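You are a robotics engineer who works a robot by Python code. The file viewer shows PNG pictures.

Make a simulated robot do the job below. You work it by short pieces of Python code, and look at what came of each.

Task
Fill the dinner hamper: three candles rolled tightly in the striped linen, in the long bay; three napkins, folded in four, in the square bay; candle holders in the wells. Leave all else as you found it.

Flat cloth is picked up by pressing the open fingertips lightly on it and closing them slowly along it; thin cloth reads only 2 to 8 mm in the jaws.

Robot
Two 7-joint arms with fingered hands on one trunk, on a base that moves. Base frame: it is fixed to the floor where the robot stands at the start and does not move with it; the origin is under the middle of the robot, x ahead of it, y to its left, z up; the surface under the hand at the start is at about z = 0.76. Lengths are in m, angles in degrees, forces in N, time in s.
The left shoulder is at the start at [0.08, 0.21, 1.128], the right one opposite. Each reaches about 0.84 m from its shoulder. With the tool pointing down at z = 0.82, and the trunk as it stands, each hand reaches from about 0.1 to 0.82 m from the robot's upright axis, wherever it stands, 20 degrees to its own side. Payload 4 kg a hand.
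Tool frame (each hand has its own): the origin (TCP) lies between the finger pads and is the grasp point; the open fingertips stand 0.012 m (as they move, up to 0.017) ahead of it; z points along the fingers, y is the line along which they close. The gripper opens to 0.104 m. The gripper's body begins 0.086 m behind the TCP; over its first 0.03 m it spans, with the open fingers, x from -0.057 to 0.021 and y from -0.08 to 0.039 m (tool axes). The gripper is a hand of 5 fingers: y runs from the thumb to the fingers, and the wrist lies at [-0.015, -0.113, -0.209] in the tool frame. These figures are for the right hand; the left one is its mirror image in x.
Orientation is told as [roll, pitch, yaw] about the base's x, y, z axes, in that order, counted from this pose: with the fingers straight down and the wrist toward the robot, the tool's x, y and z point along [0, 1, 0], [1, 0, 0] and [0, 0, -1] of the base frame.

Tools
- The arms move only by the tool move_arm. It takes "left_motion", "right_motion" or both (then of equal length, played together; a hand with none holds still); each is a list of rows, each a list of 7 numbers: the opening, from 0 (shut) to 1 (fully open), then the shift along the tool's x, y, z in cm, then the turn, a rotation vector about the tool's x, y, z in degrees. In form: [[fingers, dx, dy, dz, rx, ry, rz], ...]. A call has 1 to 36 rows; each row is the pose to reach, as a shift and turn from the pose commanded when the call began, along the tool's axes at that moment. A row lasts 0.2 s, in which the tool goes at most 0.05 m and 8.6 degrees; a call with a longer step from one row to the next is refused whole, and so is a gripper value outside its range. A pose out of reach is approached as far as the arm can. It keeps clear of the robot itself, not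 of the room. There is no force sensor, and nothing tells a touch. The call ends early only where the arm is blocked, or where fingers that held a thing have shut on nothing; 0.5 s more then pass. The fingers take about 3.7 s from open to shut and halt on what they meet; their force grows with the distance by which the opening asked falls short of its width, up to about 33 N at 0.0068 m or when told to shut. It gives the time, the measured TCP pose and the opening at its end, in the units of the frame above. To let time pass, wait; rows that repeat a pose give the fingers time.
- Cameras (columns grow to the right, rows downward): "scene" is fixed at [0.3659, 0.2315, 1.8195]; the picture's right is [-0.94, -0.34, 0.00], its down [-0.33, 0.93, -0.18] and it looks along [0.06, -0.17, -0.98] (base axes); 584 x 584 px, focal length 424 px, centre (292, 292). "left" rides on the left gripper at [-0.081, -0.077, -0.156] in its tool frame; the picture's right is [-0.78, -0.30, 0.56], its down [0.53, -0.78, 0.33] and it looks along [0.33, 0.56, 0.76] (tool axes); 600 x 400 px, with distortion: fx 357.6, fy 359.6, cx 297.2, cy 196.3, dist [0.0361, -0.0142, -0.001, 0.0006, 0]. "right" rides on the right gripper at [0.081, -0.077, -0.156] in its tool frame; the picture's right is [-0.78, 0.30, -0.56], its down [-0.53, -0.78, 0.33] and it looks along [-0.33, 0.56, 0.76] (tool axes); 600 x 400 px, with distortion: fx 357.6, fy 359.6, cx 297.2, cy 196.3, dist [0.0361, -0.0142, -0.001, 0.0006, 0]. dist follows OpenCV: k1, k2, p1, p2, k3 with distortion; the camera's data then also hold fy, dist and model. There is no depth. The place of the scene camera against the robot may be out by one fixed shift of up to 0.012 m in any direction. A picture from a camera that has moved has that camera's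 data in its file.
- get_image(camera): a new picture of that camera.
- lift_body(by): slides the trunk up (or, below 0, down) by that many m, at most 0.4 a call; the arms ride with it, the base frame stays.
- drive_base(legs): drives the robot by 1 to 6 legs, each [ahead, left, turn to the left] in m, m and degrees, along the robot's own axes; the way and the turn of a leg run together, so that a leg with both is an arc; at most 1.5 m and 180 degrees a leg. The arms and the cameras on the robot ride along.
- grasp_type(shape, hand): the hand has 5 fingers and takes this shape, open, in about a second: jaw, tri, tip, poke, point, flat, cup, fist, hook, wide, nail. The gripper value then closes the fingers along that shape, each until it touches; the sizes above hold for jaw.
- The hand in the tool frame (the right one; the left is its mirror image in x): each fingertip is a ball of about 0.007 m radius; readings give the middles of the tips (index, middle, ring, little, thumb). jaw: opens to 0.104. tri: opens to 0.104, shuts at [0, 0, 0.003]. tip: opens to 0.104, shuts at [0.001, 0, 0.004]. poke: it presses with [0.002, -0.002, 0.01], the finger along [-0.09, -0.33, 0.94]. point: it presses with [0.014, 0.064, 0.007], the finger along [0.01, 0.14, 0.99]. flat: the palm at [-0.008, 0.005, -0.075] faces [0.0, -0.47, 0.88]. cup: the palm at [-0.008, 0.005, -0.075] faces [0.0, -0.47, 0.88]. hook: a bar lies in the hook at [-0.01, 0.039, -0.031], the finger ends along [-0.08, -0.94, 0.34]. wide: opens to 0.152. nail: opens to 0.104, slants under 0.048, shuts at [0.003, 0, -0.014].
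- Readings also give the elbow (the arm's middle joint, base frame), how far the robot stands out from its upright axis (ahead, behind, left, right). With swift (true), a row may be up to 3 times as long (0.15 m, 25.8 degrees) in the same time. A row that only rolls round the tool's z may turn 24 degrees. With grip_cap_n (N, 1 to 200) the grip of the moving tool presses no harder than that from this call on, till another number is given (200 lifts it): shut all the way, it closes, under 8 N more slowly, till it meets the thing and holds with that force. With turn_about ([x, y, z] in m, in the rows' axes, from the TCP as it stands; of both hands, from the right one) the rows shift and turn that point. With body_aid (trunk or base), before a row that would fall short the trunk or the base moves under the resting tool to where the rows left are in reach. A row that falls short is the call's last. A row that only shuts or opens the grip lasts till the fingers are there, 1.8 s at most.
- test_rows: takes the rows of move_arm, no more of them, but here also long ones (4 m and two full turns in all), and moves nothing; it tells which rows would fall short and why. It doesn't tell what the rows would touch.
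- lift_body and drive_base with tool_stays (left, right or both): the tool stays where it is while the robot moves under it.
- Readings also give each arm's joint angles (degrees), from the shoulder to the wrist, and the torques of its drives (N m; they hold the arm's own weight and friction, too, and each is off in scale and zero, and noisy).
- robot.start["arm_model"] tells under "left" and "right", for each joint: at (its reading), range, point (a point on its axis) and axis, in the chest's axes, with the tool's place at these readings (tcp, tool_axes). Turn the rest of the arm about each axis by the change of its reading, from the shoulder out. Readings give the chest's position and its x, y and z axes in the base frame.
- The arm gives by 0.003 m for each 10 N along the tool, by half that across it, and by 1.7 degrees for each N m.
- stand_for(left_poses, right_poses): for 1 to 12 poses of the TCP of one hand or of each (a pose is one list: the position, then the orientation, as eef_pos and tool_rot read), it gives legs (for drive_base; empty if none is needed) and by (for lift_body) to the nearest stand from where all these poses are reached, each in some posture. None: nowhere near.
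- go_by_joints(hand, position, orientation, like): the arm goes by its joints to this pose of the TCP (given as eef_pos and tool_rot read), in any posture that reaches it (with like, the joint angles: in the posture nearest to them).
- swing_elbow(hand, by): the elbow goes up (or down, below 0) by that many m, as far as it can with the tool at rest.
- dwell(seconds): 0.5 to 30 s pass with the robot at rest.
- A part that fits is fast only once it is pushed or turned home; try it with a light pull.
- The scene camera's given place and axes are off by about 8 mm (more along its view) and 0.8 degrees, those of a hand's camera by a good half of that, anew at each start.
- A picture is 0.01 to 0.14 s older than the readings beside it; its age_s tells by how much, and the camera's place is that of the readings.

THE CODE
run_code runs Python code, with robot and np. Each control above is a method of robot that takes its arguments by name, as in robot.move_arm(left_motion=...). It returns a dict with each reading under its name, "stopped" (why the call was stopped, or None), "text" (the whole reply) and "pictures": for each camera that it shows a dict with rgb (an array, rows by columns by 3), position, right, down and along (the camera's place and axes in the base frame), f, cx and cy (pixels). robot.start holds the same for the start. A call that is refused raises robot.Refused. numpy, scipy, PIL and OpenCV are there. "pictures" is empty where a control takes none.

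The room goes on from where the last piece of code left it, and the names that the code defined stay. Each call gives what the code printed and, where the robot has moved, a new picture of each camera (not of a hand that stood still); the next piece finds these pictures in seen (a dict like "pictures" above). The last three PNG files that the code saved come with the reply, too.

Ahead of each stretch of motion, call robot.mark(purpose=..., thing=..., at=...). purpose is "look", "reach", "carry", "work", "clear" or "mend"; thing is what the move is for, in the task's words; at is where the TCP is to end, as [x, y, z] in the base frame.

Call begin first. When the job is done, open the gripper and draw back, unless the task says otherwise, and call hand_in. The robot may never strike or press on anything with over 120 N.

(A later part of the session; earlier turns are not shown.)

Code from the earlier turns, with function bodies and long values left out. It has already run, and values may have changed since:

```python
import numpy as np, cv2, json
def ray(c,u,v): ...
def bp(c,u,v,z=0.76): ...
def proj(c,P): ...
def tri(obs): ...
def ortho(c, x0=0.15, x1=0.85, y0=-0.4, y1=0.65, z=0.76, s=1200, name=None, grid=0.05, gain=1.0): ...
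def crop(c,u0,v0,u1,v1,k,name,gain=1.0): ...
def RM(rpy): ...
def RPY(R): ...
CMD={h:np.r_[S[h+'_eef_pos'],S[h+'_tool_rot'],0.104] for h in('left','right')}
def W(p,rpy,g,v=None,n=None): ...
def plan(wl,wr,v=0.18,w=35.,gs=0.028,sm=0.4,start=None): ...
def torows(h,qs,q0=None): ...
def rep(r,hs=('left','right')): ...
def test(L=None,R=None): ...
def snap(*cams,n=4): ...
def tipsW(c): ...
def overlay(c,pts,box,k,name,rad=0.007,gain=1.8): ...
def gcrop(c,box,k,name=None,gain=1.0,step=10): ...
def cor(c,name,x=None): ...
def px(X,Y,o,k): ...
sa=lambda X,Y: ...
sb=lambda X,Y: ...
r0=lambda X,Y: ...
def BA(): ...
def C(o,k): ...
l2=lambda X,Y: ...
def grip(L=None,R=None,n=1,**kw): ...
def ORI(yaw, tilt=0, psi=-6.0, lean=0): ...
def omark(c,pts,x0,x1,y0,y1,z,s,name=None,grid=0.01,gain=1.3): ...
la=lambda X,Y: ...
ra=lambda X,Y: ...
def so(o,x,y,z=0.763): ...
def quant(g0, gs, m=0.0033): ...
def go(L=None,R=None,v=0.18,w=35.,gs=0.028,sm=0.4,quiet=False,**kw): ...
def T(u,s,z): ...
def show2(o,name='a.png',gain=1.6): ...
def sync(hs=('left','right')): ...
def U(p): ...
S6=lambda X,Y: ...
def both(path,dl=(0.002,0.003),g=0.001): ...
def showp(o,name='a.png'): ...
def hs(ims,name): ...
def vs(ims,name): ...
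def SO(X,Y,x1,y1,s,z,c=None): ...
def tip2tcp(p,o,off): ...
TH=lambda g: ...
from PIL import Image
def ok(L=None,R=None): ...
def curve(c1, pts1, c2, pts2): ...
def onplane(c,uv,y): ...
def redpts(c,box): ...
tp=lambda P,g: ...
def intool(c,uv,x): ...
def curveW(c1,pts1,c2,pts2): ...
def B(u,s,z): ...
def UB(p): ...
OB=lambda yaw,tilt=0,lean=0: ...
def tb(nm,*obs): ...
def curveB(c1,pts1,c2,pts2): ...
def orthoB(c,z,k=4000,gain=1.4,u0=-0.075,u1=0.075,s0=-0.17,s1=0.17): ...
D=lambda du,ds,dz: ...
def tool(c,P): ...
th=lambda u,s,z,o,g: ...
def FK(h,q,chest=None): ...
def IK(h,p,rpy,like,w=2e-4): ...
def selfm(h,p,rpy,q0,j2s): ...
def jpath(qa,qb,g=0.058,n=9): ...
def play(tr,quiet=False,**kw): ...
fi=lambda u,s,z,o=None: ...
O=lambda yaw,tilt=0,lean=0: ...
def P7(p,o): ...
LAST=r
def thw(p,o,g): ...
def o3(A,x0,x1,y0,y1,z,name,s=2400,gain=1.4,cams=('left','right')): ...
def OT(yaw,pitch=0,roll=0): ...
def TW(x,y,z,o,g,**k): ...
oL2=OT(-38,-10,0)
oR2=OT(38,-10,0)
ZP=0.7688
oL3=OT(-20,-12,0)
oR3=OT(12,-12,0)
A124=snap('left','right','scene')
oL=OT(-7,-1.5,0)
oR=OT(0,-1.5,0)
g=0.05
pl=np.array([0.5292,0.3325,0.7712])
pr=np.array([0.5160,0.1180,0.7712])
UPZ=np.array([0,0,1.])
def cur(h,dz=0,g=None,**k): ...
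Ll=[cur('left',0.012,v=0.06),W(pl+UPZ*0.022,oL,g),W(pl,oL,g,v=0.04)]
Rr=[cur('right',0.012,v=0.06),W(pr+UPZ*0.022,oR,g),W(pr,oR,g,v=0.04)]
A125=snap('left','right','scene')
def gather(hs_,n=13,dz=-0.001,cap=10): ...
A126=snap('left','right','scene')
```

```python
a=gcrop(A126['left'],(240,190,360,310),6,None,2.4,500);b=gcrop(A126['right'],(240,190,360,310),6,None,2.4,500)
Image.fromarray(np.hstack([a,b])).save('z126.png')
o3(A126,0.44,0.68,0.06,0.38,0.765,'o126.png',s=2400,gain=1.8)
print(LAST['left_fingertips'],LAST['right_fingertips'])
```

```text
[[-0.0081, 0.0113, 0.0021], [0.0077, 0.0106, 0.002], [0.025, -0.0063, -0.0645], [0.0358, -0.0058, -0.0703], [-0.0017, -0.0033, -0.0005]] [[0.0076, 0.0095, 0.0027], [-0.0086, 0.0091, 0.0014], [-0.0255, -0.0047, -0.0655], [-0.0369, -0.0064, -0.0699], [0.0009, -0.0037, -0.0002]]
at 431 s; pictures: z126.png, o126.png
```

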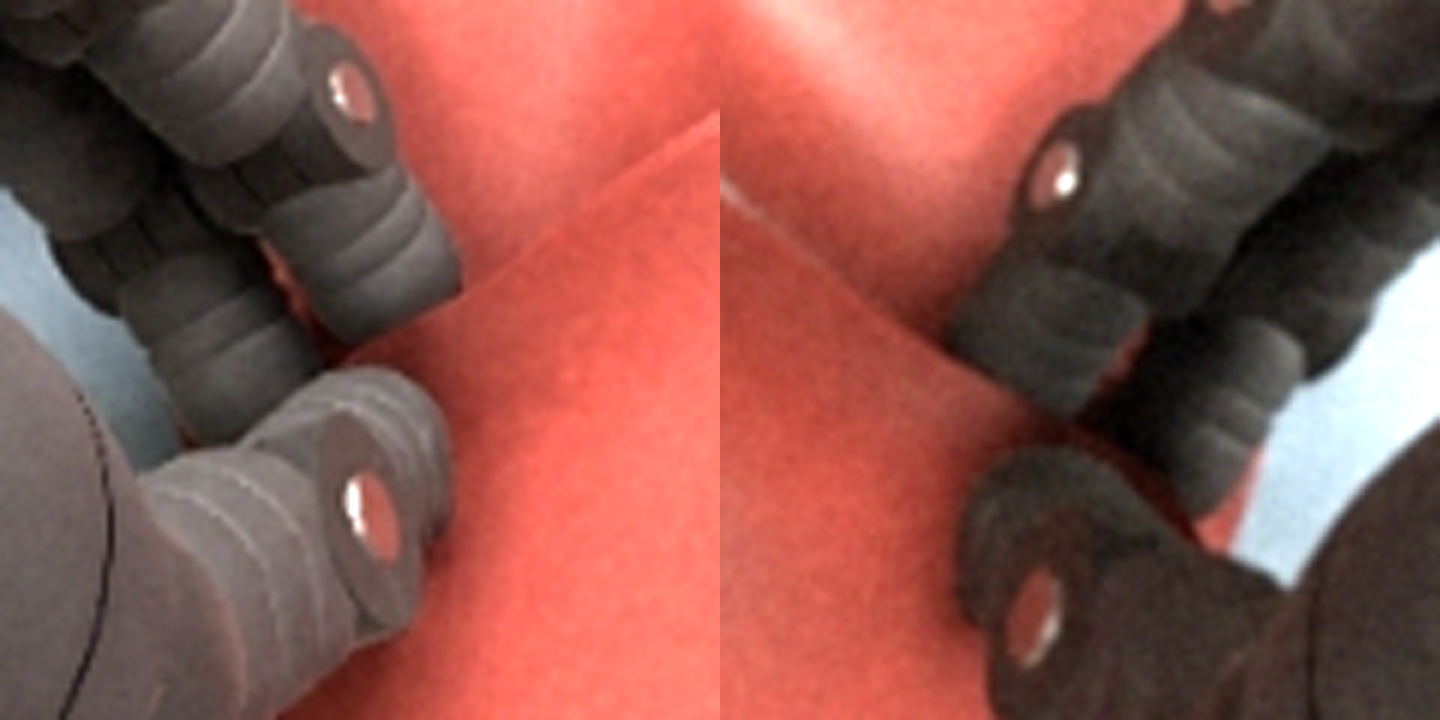

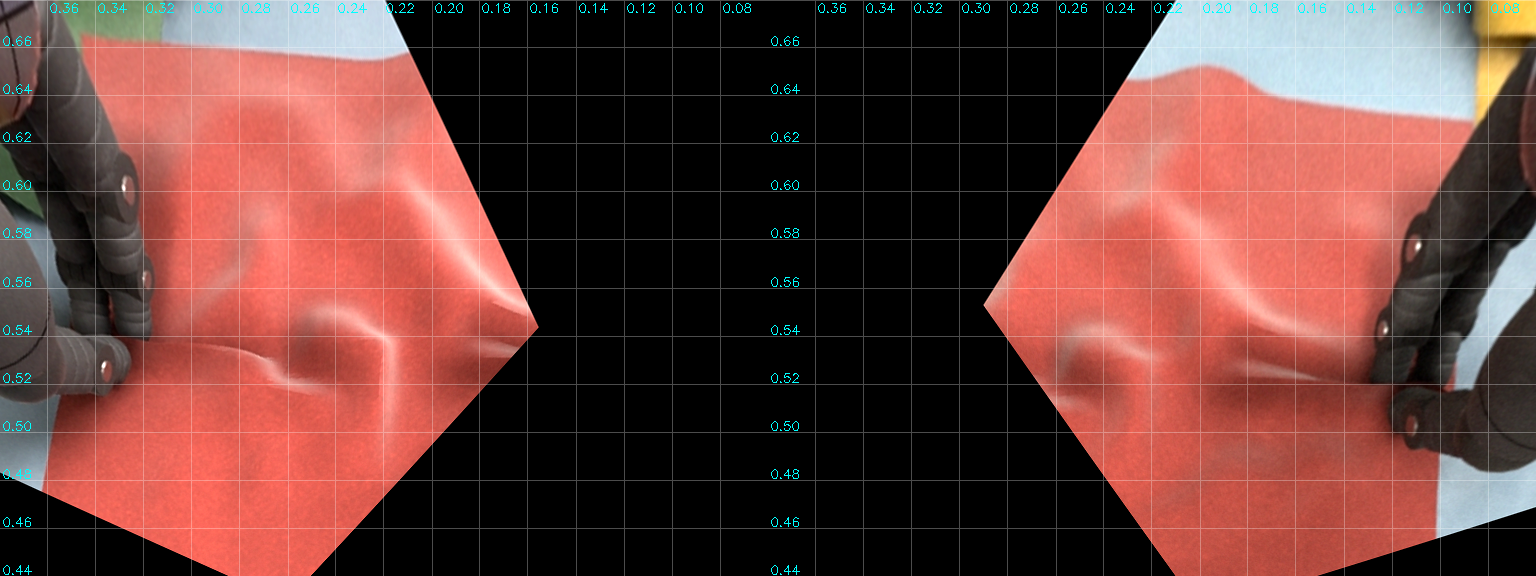

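```python
robot.mark(purpose='work',thing='red napkin',at=[float(a) for a in CMD['right'][:3]+UPZ*0.025])
r=go([cur('left',0.025)],[cur('right',0.025)],v=0.05,sm=0.2)
A127=snap('left','right','scene')
show2(A127,'s127.png',1.6)
o3(A127,0.36,0.68,0.06,0.38,0.763,'o127.png',s=2400,gain=1.6)
```

```text
left pos [0.5291 0.331  0.7953] rot [0.0, -1.4, -7.0] gap 0.0117 err mm [-0.1 -1.5  0.1] 
   J [49.6, 71.9, -101.8, 100.4, 37.3, -58.4, 58.6] T [-0.64, 9.22, 5.87, 4.05, -0.47, 0.37, -0.03]
right pos [0.5156 0.117  0.7949] rot [0.2, -1.6, -0.1] gap 0.0117 err mm [-0.4 -1.  -0.3] 
   J [26.7, 44.2, -75.4, 97.6, 12.3, -83.7, 55.5] T [-0.7, 7.2, 4.0, 3.52, -0.67, 0.39, -0.02]
t 432.4 stopped None
at 432 s; pictures: scene, right, left, s127.png, o127.png
```

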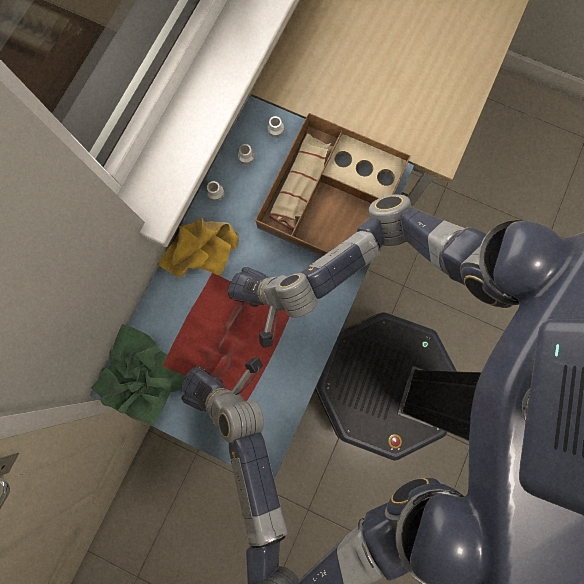

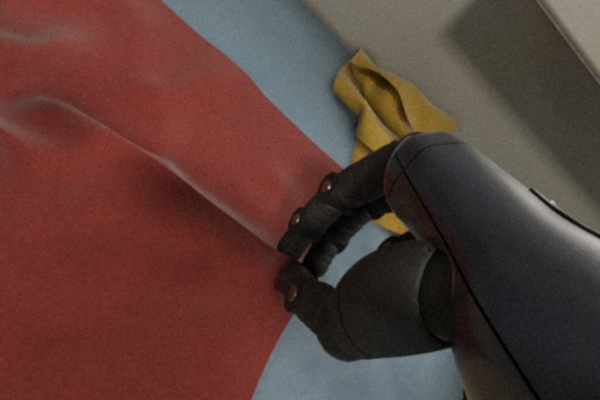

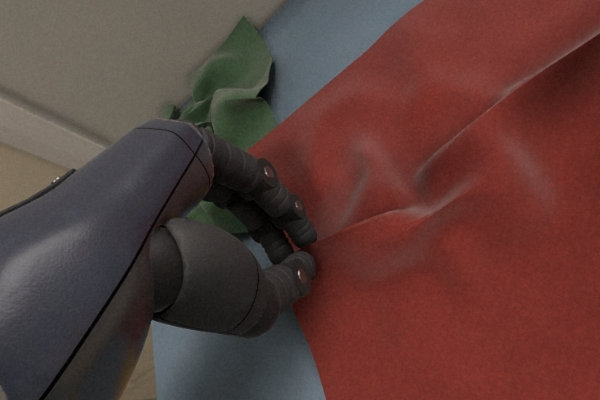

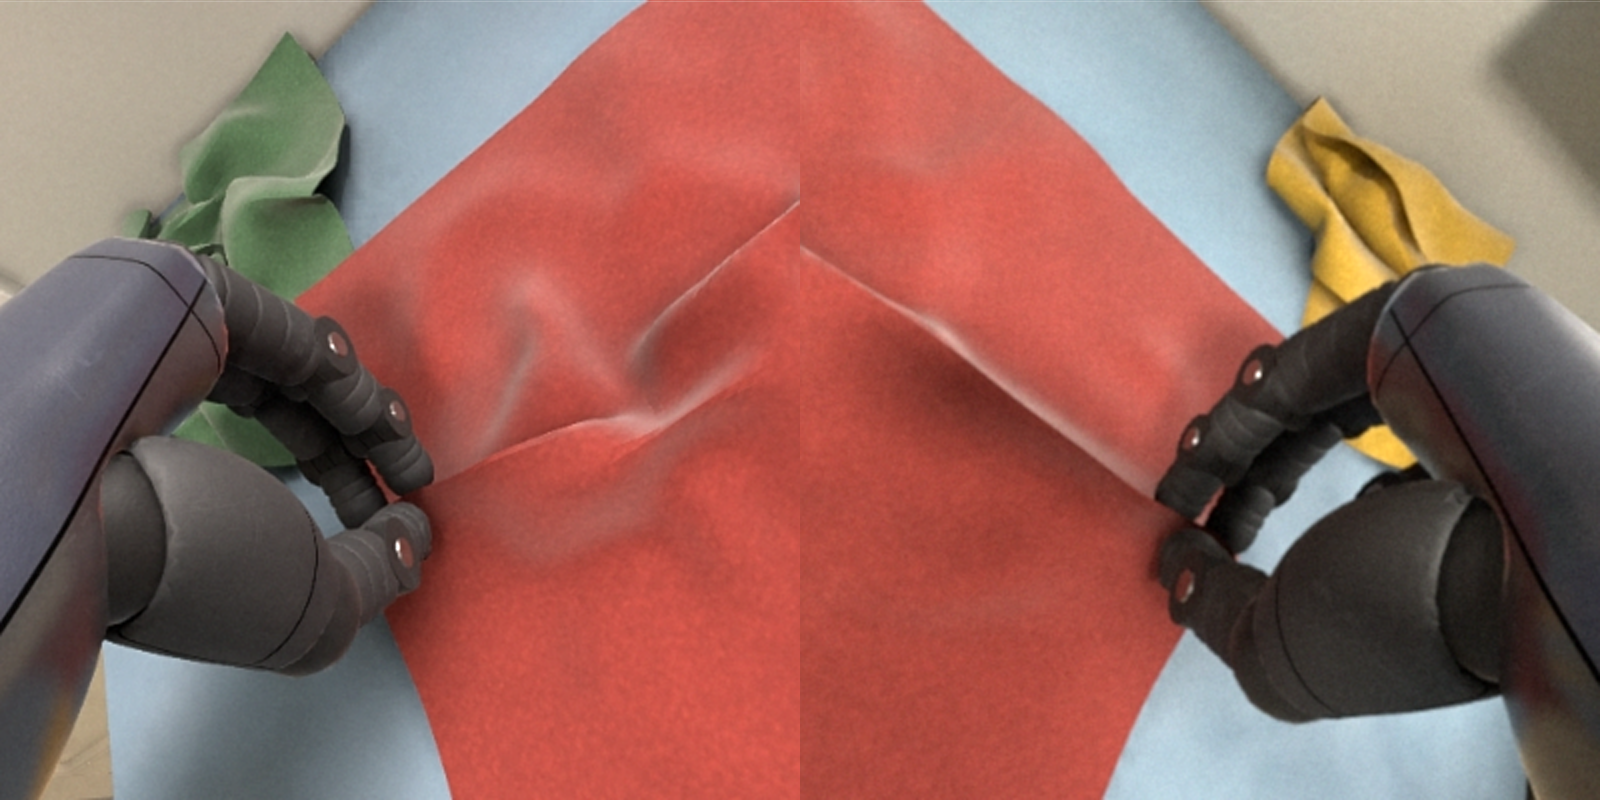

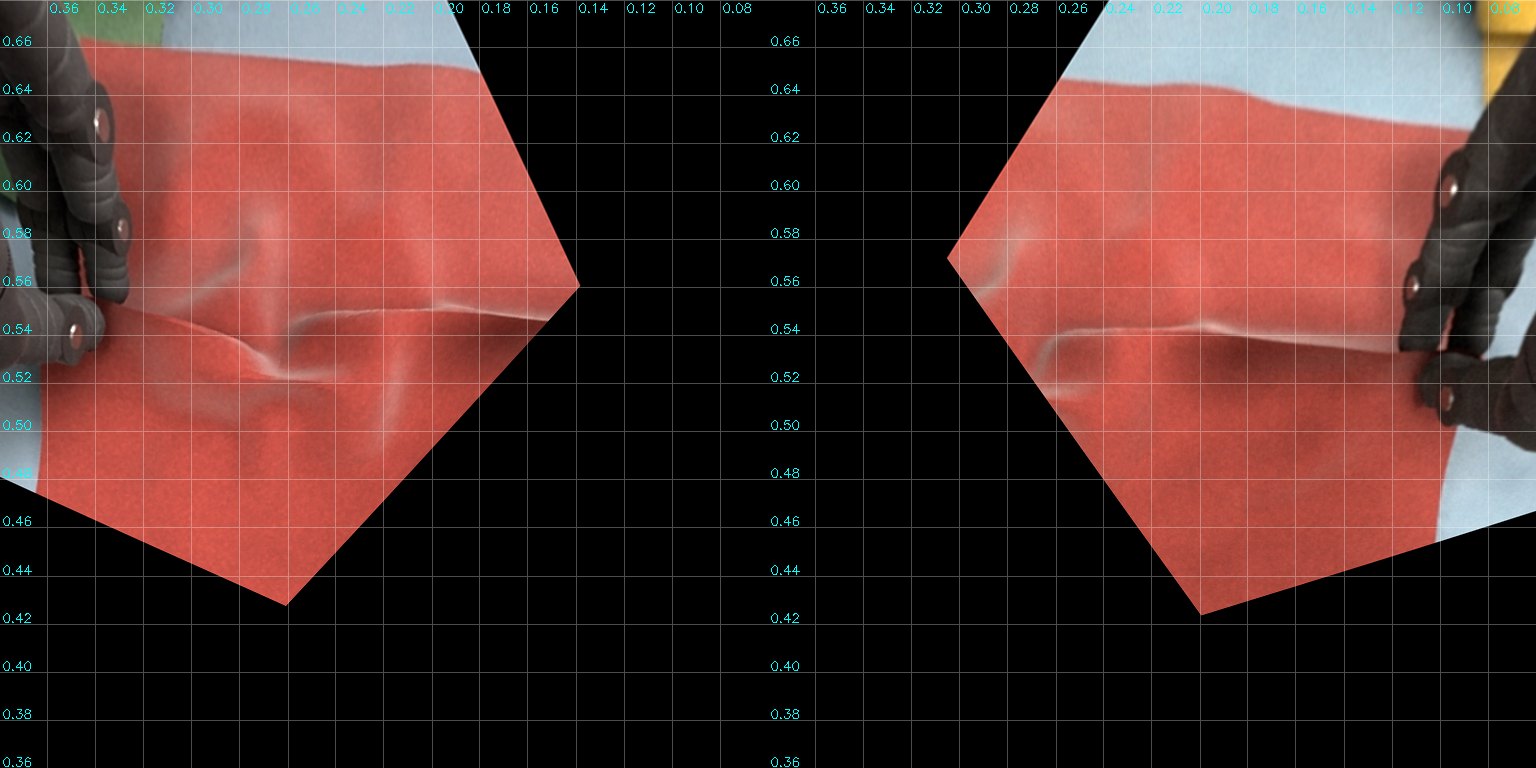

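```python
oL=OT(-7,-12,0);oR=OT(0,-12,0)
Ll=[W((0.535,0.336,0.84),OT(-7,-5,0),0.001),W((0.553,0.3355,0.912),oL,0.001)]
Rr=[W((0.521,0.1145,0.84),OT(0,-5,0),0.001),W((0.538,0.114,0.912),oR,0.001)]
print(ok(Ll,Rr))
robot.mark(purpose='work',thing='red napkin',at=[float(a) for a in Rr[-1]['q'][:3]])
r=go(Ll,Rr,v=0.09,sm=0.4)
A128=snap('left','right','scene')
Image.fromarray(np.hstack([gcrop(A128[k],(0,0,600,400),1.4,None,1.5,1000) if False else np.clip(A128[k]['rgb']*1.4,0,255).astype('uint8') for k in ('left','right')])).resize((1800,600)).save('s128.png')
ortho(A128['scene'],0.3,0.8,0.0,0.5,z=0.80,s=2000,name='n128.png',grid=0.05,gain=1.4)
```

```text
OK
left pos [0.5537 0.3336 0.9123] rot [0.0, -12.1, -6.9] gap 0.0117 err mm [ 0.7 -1.9  0.3] 
   J [51.6, 81.9, -91.2, 107.9, 41.0, -61.6, 59.7] T [0.09, 8.28, 5.99, 2.84, -0.76, 0.64, -0.07]
right pos [0.5378 0.1126 0.9114] rot [-0.2, -11.9, -0.1] gap 0.0117 err mm [-0.2 -1.4 -0.6] 
   J [23.4, 55.5, -68.0, 105.4, 14.3, -92.2, 55.7] T [-0.64, 7.71, 4.14, 2.47, -0.85, 0.42, 0.01]
t 434.6 stopped None
at 435 s; pictures: scene, right, left, s128.png, n128.png
```

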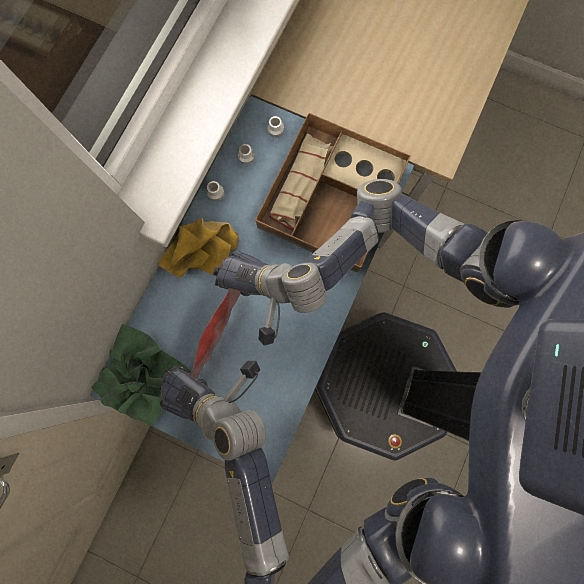

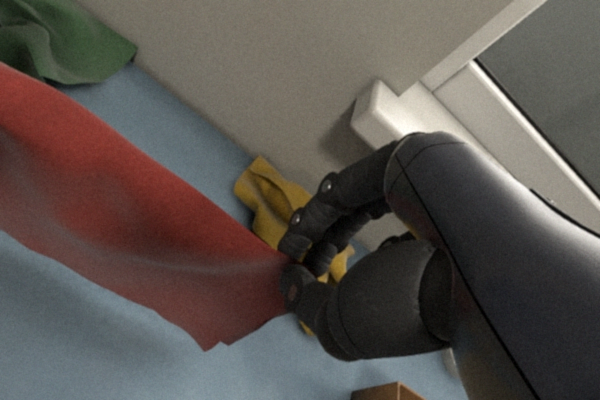

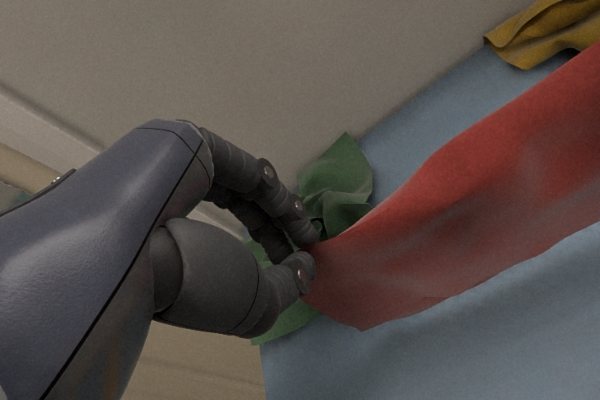

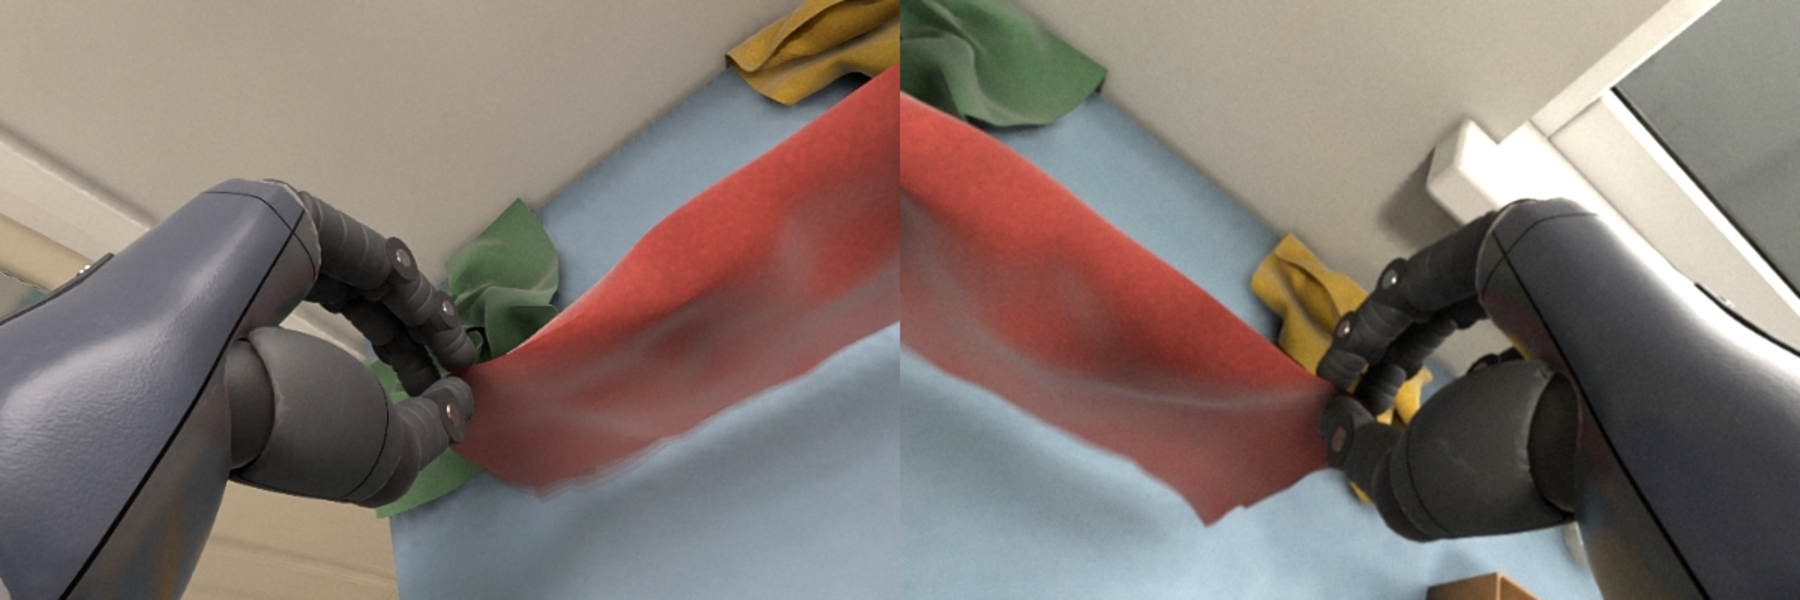

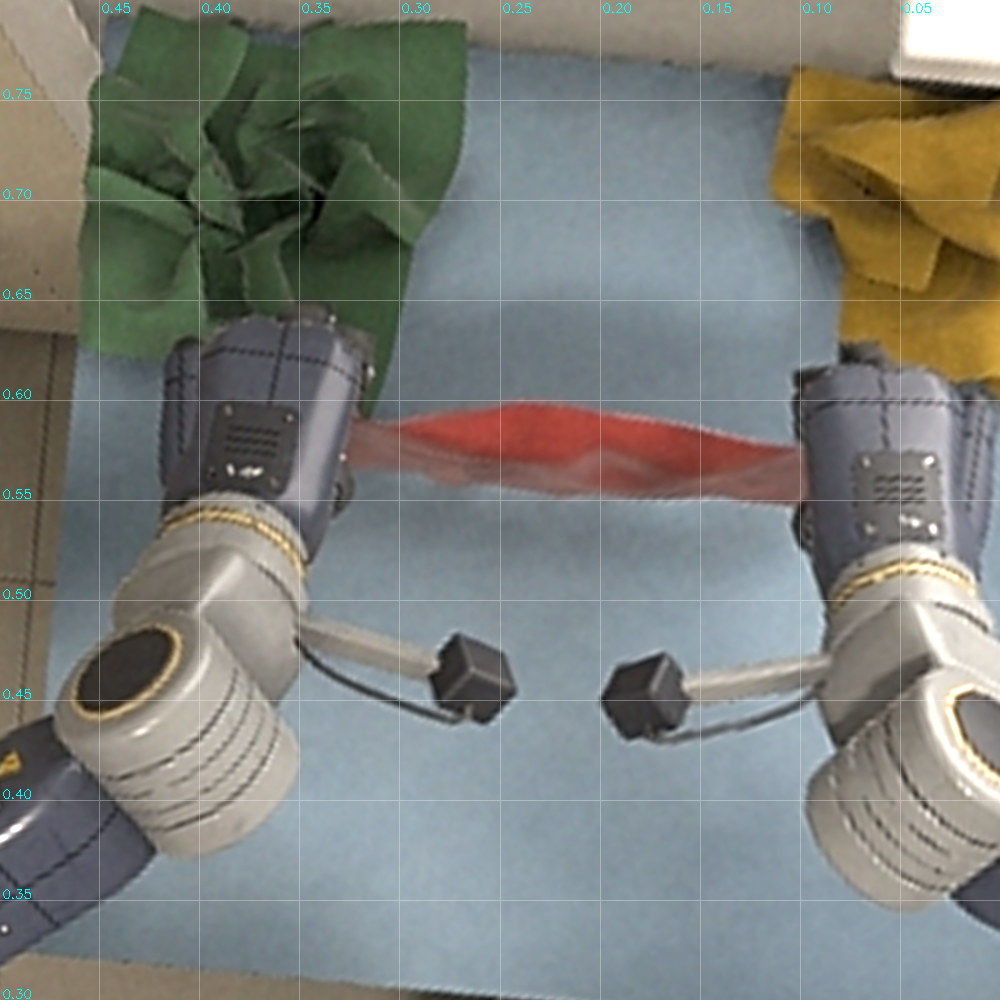

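```python
def pair(x,z,pitch,g=0.001,yl=0.3355,yr=0.114,dx=0.015,yawL=-7,yawR=0,**k):
    return W((x+dx,yl,z),OT(yawL,pitch,0),g,**k),W((x,yr,z),OT(yawR,pitch,0),g,**k)
seq=[pair(0.558,0.905,-12),pair(0.545,0.882,-14),pair(0.475,0.815,-22),pair(0.438,0.786,-26),pair(0.422,0.7765,-26,v=0.05)]
Ll=[a for a,b in seq];Rr=[b for a,b in seq]
print(ok(Ll,Rr))
robot.mark(purpose='work',thing='red napkin',at=[float(a) for a in Rr[-1]['q'][:3]])
r=go(Ll,Rr,v=0.08,sm=0.4)
A129=snap('left','right','scene')
show2(A129,'s129.png',1.6)
o3(A129,0.36,0.64,0.06,0.40,0.765,'o129.png',s=2300,gain=1.6)
ortho(A129['scene'],0.3,0.8,0.0,0.5,z=0.765,s=2000,name='n129.png',grid=0.05,gain=1.4)
```

```text
OK
left pos [0.4376 0.3337 0.7762] rot [-0.1, -25.8, -6.8] gap 0.0117 err mm [ 0.6 -1.8 -0.3] 
   J [84.2, 51.8, -134.2, 119.4, -27.9, -49.6, 79.7] T [-0.68, 4.5, 4.11, 7.08, -0.7, 0.21, -0.11]
right pos [0.4223 0.1125 0.7764] rot [-0.1, -25.8, -0.1] gap 0.0117 err mm [ 0.3 -1.5 -0.1] 
   J [56.3, 33.8, -125.8, 114.5, -34.9, -79.1, 81.0] T [-0.73, 2.81, 3.32, 4.69, -1.01, 0.17, -0.12]
t 439.7 stopped None
at 440 s; pictures: scene, right, left, s129.png, o129.png, n129.png
```

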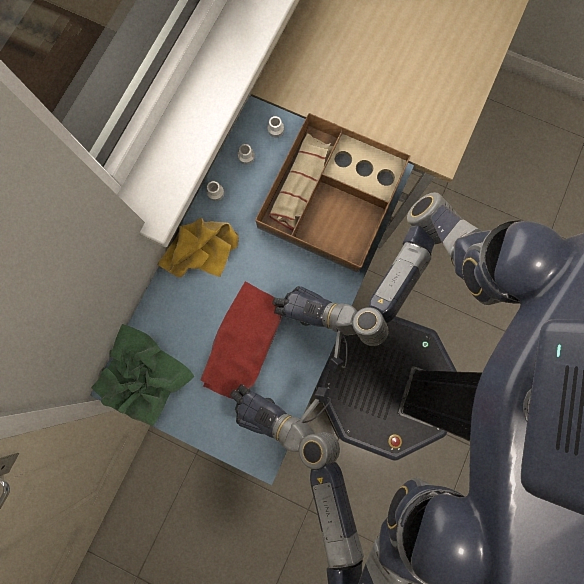

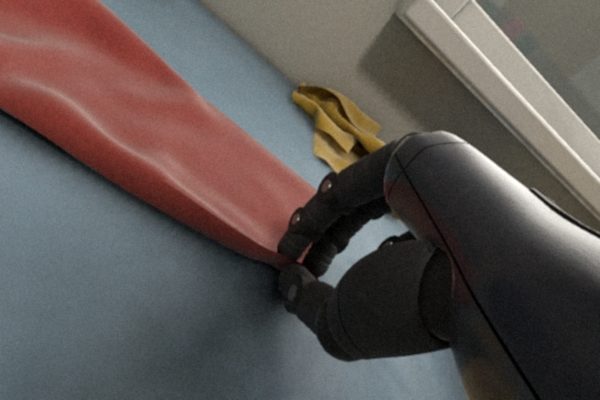

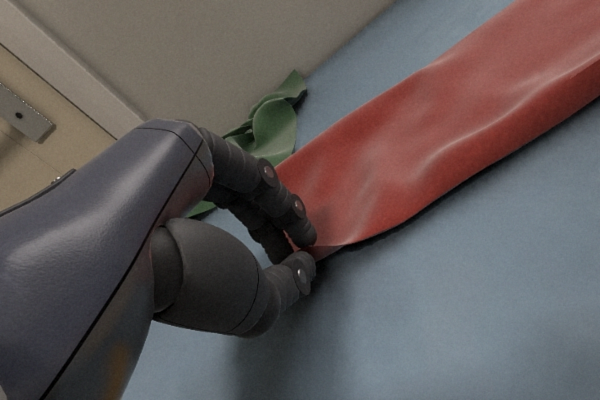

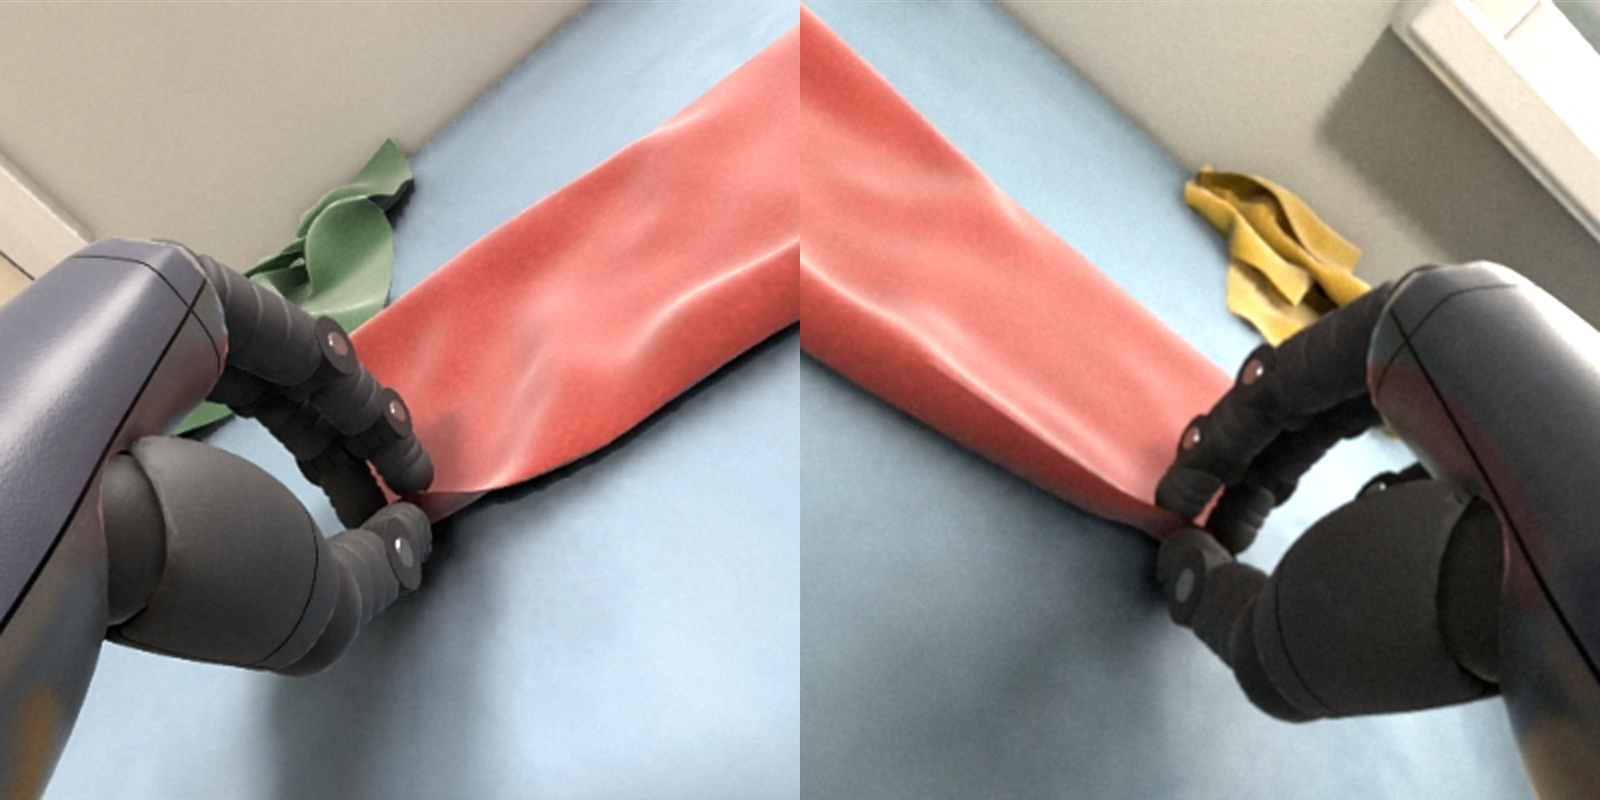

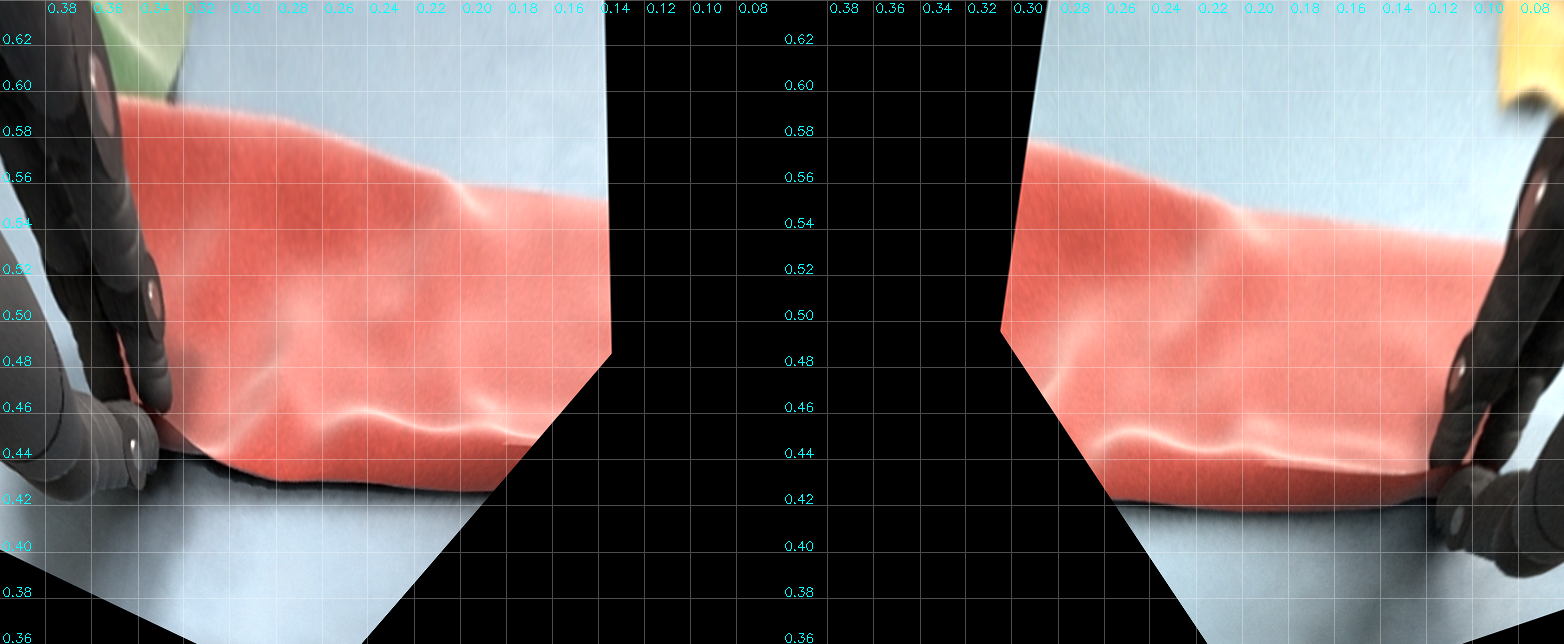

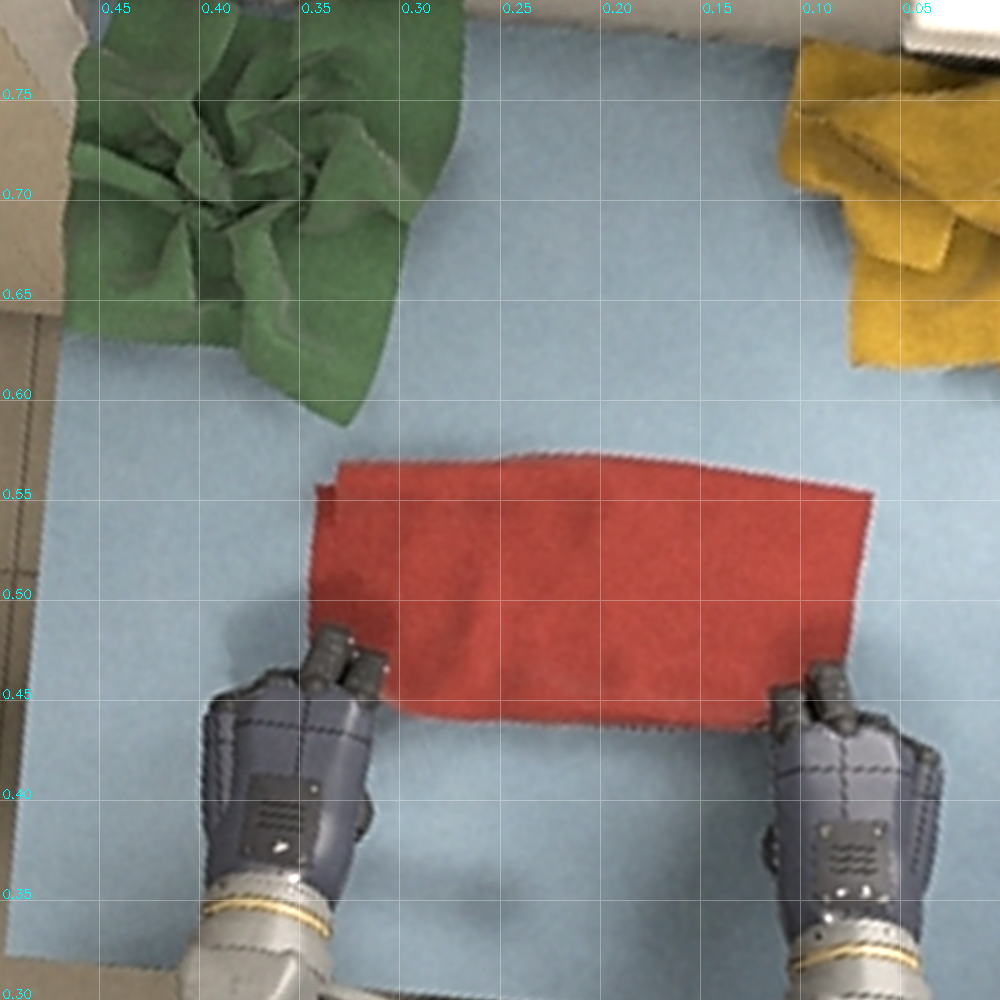

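```python
import time
print(CMD)
A130=snap('left','right','scene')
show2(A130,'a130.png',1.3)
ortho(A130['scene'],0.2,0.85,-0.42,0.55,0.763,900,'s130.png')
```

```text
{'left': array([  0.437 ,   0.3355,   0.7765,  -0.    , -26.    ,  -7.    ,   0.001 ]), 'right': array([  0.422 ,   0.114 ,   0.7765,   0.    , -26.    ,   0.    ,   0.001 ])}
at 440 s; pictures: a130.png, s130.png
```

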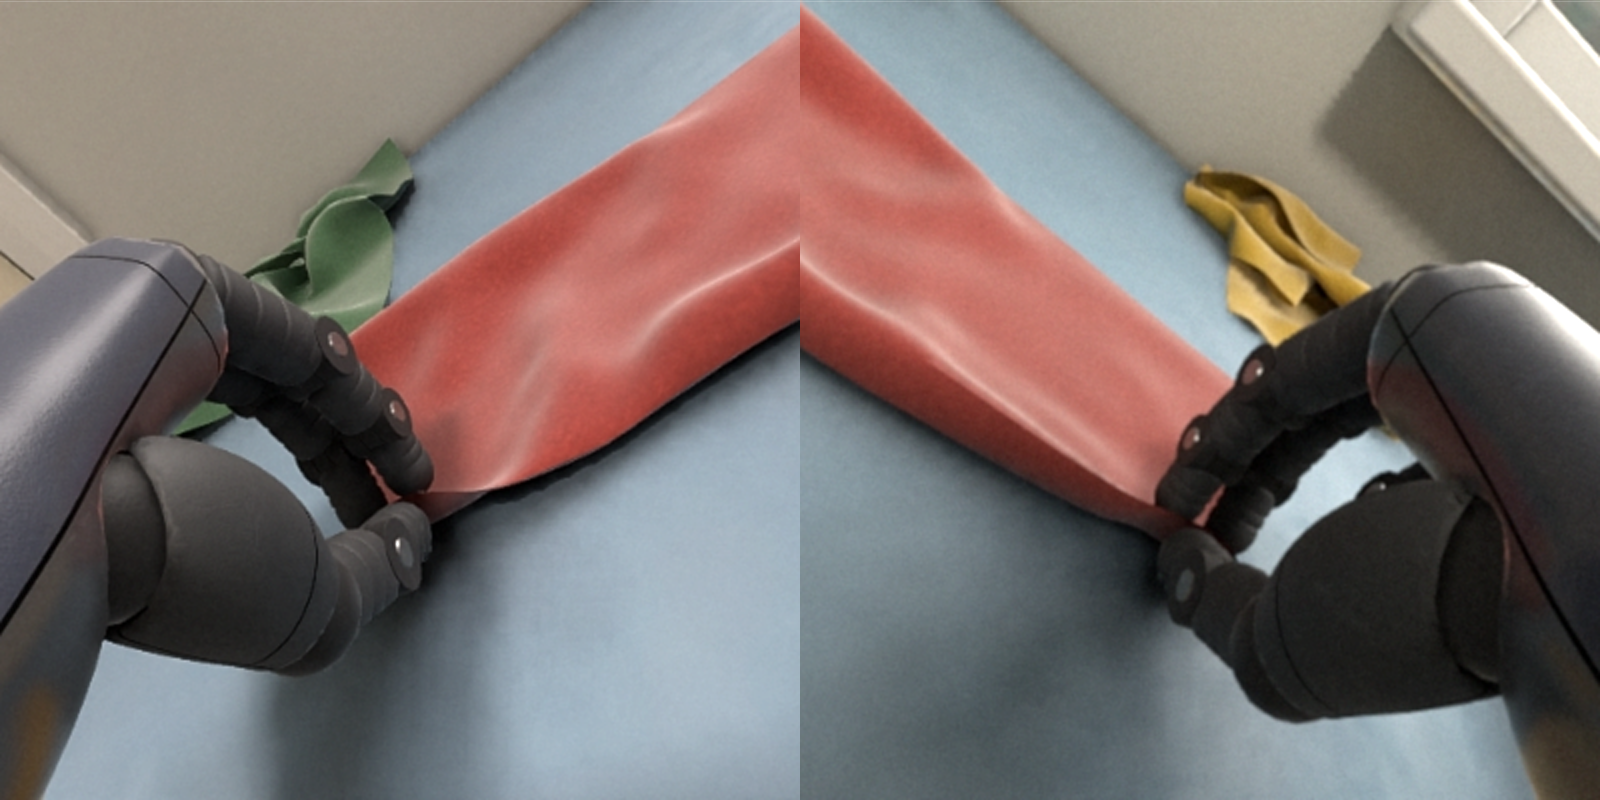

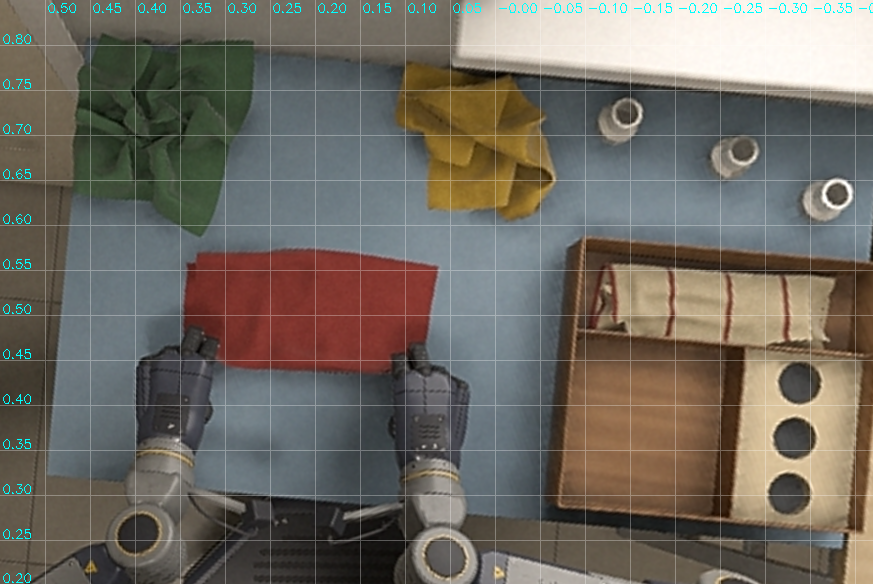

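```python
l0,r0=CMD['left'].copy(),CMD['right'].copy()
Lw=[W(l0[:3]+[0,0,0.005],l0[3:6],0.028,n=5),W(l0[:3]+[-0.02,0.004,0.022],l0[3:6],0.03),W((0.42,0.39,0.85),OT(-20,-26),0.03),W((0.44,0.44,0.87),OT(-30,-28),0.03)]
Rw=[W(r0[:3]+[0,0,0.005],r0[3:6],0.028,n=5),W(r0[:3]+[-0.02,-0.002,0.022],r0[3:6],0.034),W((0.44,0.15,0.84),OT(35,-14),0.05),W((0.492,0.212,0.815),OT(88,-1.5),0.07)]
print(ok(Lw,Rw))
o3(A130,0.38,0.62,0.04,0.40,0.768,'o.png',s=2000)
```

```text
OK
at 440 s; pictures: scene, o.png
```

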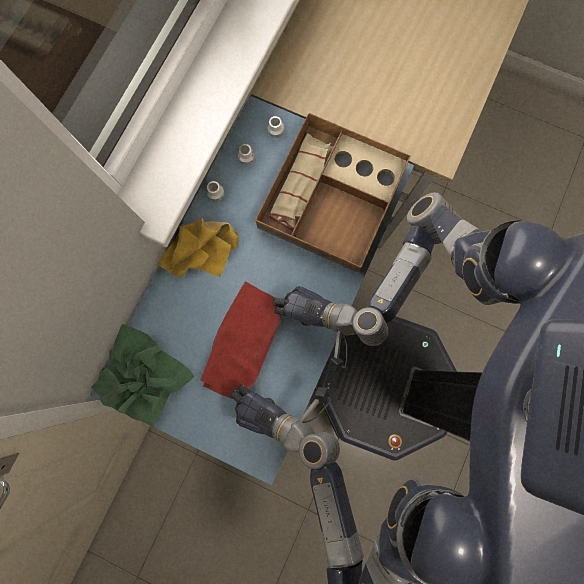

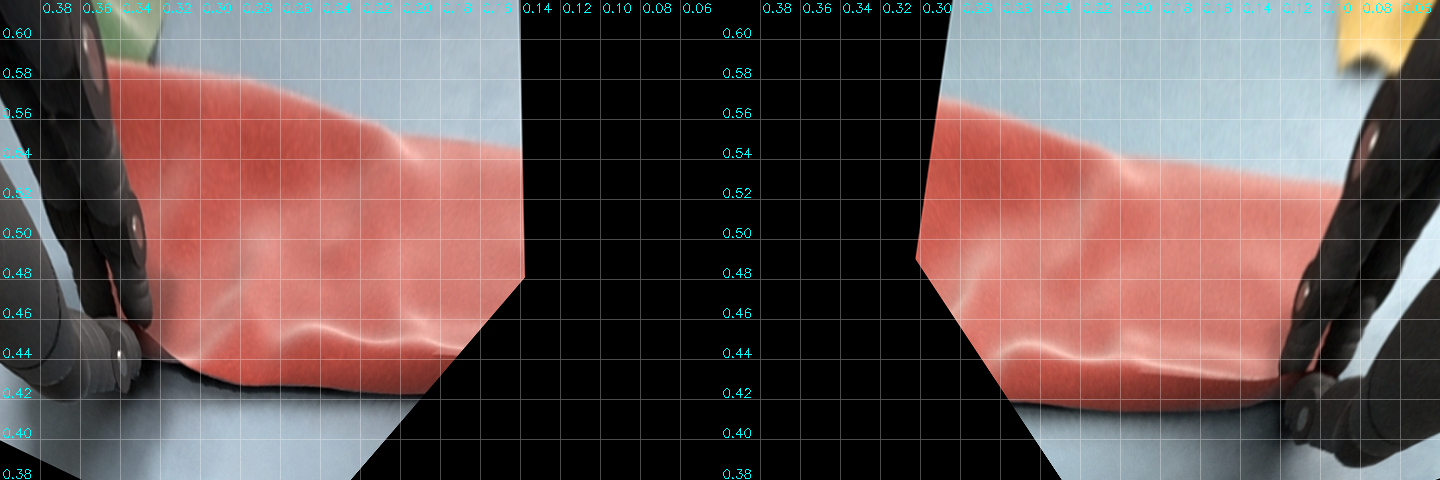

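```python
robot.mark(purpose='clear',thing='red napkin',at=[0.402,0.112,0.80])
r=go(Lw[:2],Rw[:2],v=0.1)
A131=snap('left','right','scene');show2(A131,'a.png',1.3)
print(LAST['left_joints'] if 'left_joints' in LAST else LAST.keys())
```

```text
left pos [0.4172 0.3381 0.7983] rot [0.0, -25.8, -6.8] gap 0.0291 err mm [ 0.2 -1.4 -0.2] 
   J [87.5, 54.9, -136.6, 125.7, -27.4, -51.9, 78.9] T [-0.72, 3.98, 3.74, 6.91, -0.77, 0.3, -0.08]
right pos [0.4016 0.1106 0.798 ] rot [-0.1, -25.8, -0.1] gap 0.0356 err mm [-0.4 -1.4 -0.5] 
   J [57.1, 34.2, -128.4, 120.3, -35.5, -84.3, 79.4] T [-0.23, 3.19, 2.6, 4.74, -0.98, 0.26, 0.02]
t 442.5 stopped None
dict_keys(['stopped', 'text', 'time_s', 'left_eef_pos', 'left_tool_rot', 'left_finger_gap', 'left_shape', 'left_fingertips', 'left_joint angles', 'left_joint torques', 'left_elbow', 'right_eef_pos', 'right_tool_rot', 'right_finger_gap', 'right_shape', 'right_fingertips', 'right_joint angles', 'right_joint torques', 'right_elbow', "left joints allow a turn about the tool's z of", "right joints allow a turn about the tool's z of", 'trunk travel left (down, up)', 'robot x, y, heading', 'stands out', 'chest position', 'chest axes', 'pictures'])
at 442 s; pictures: scene, right, left, a.png
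```

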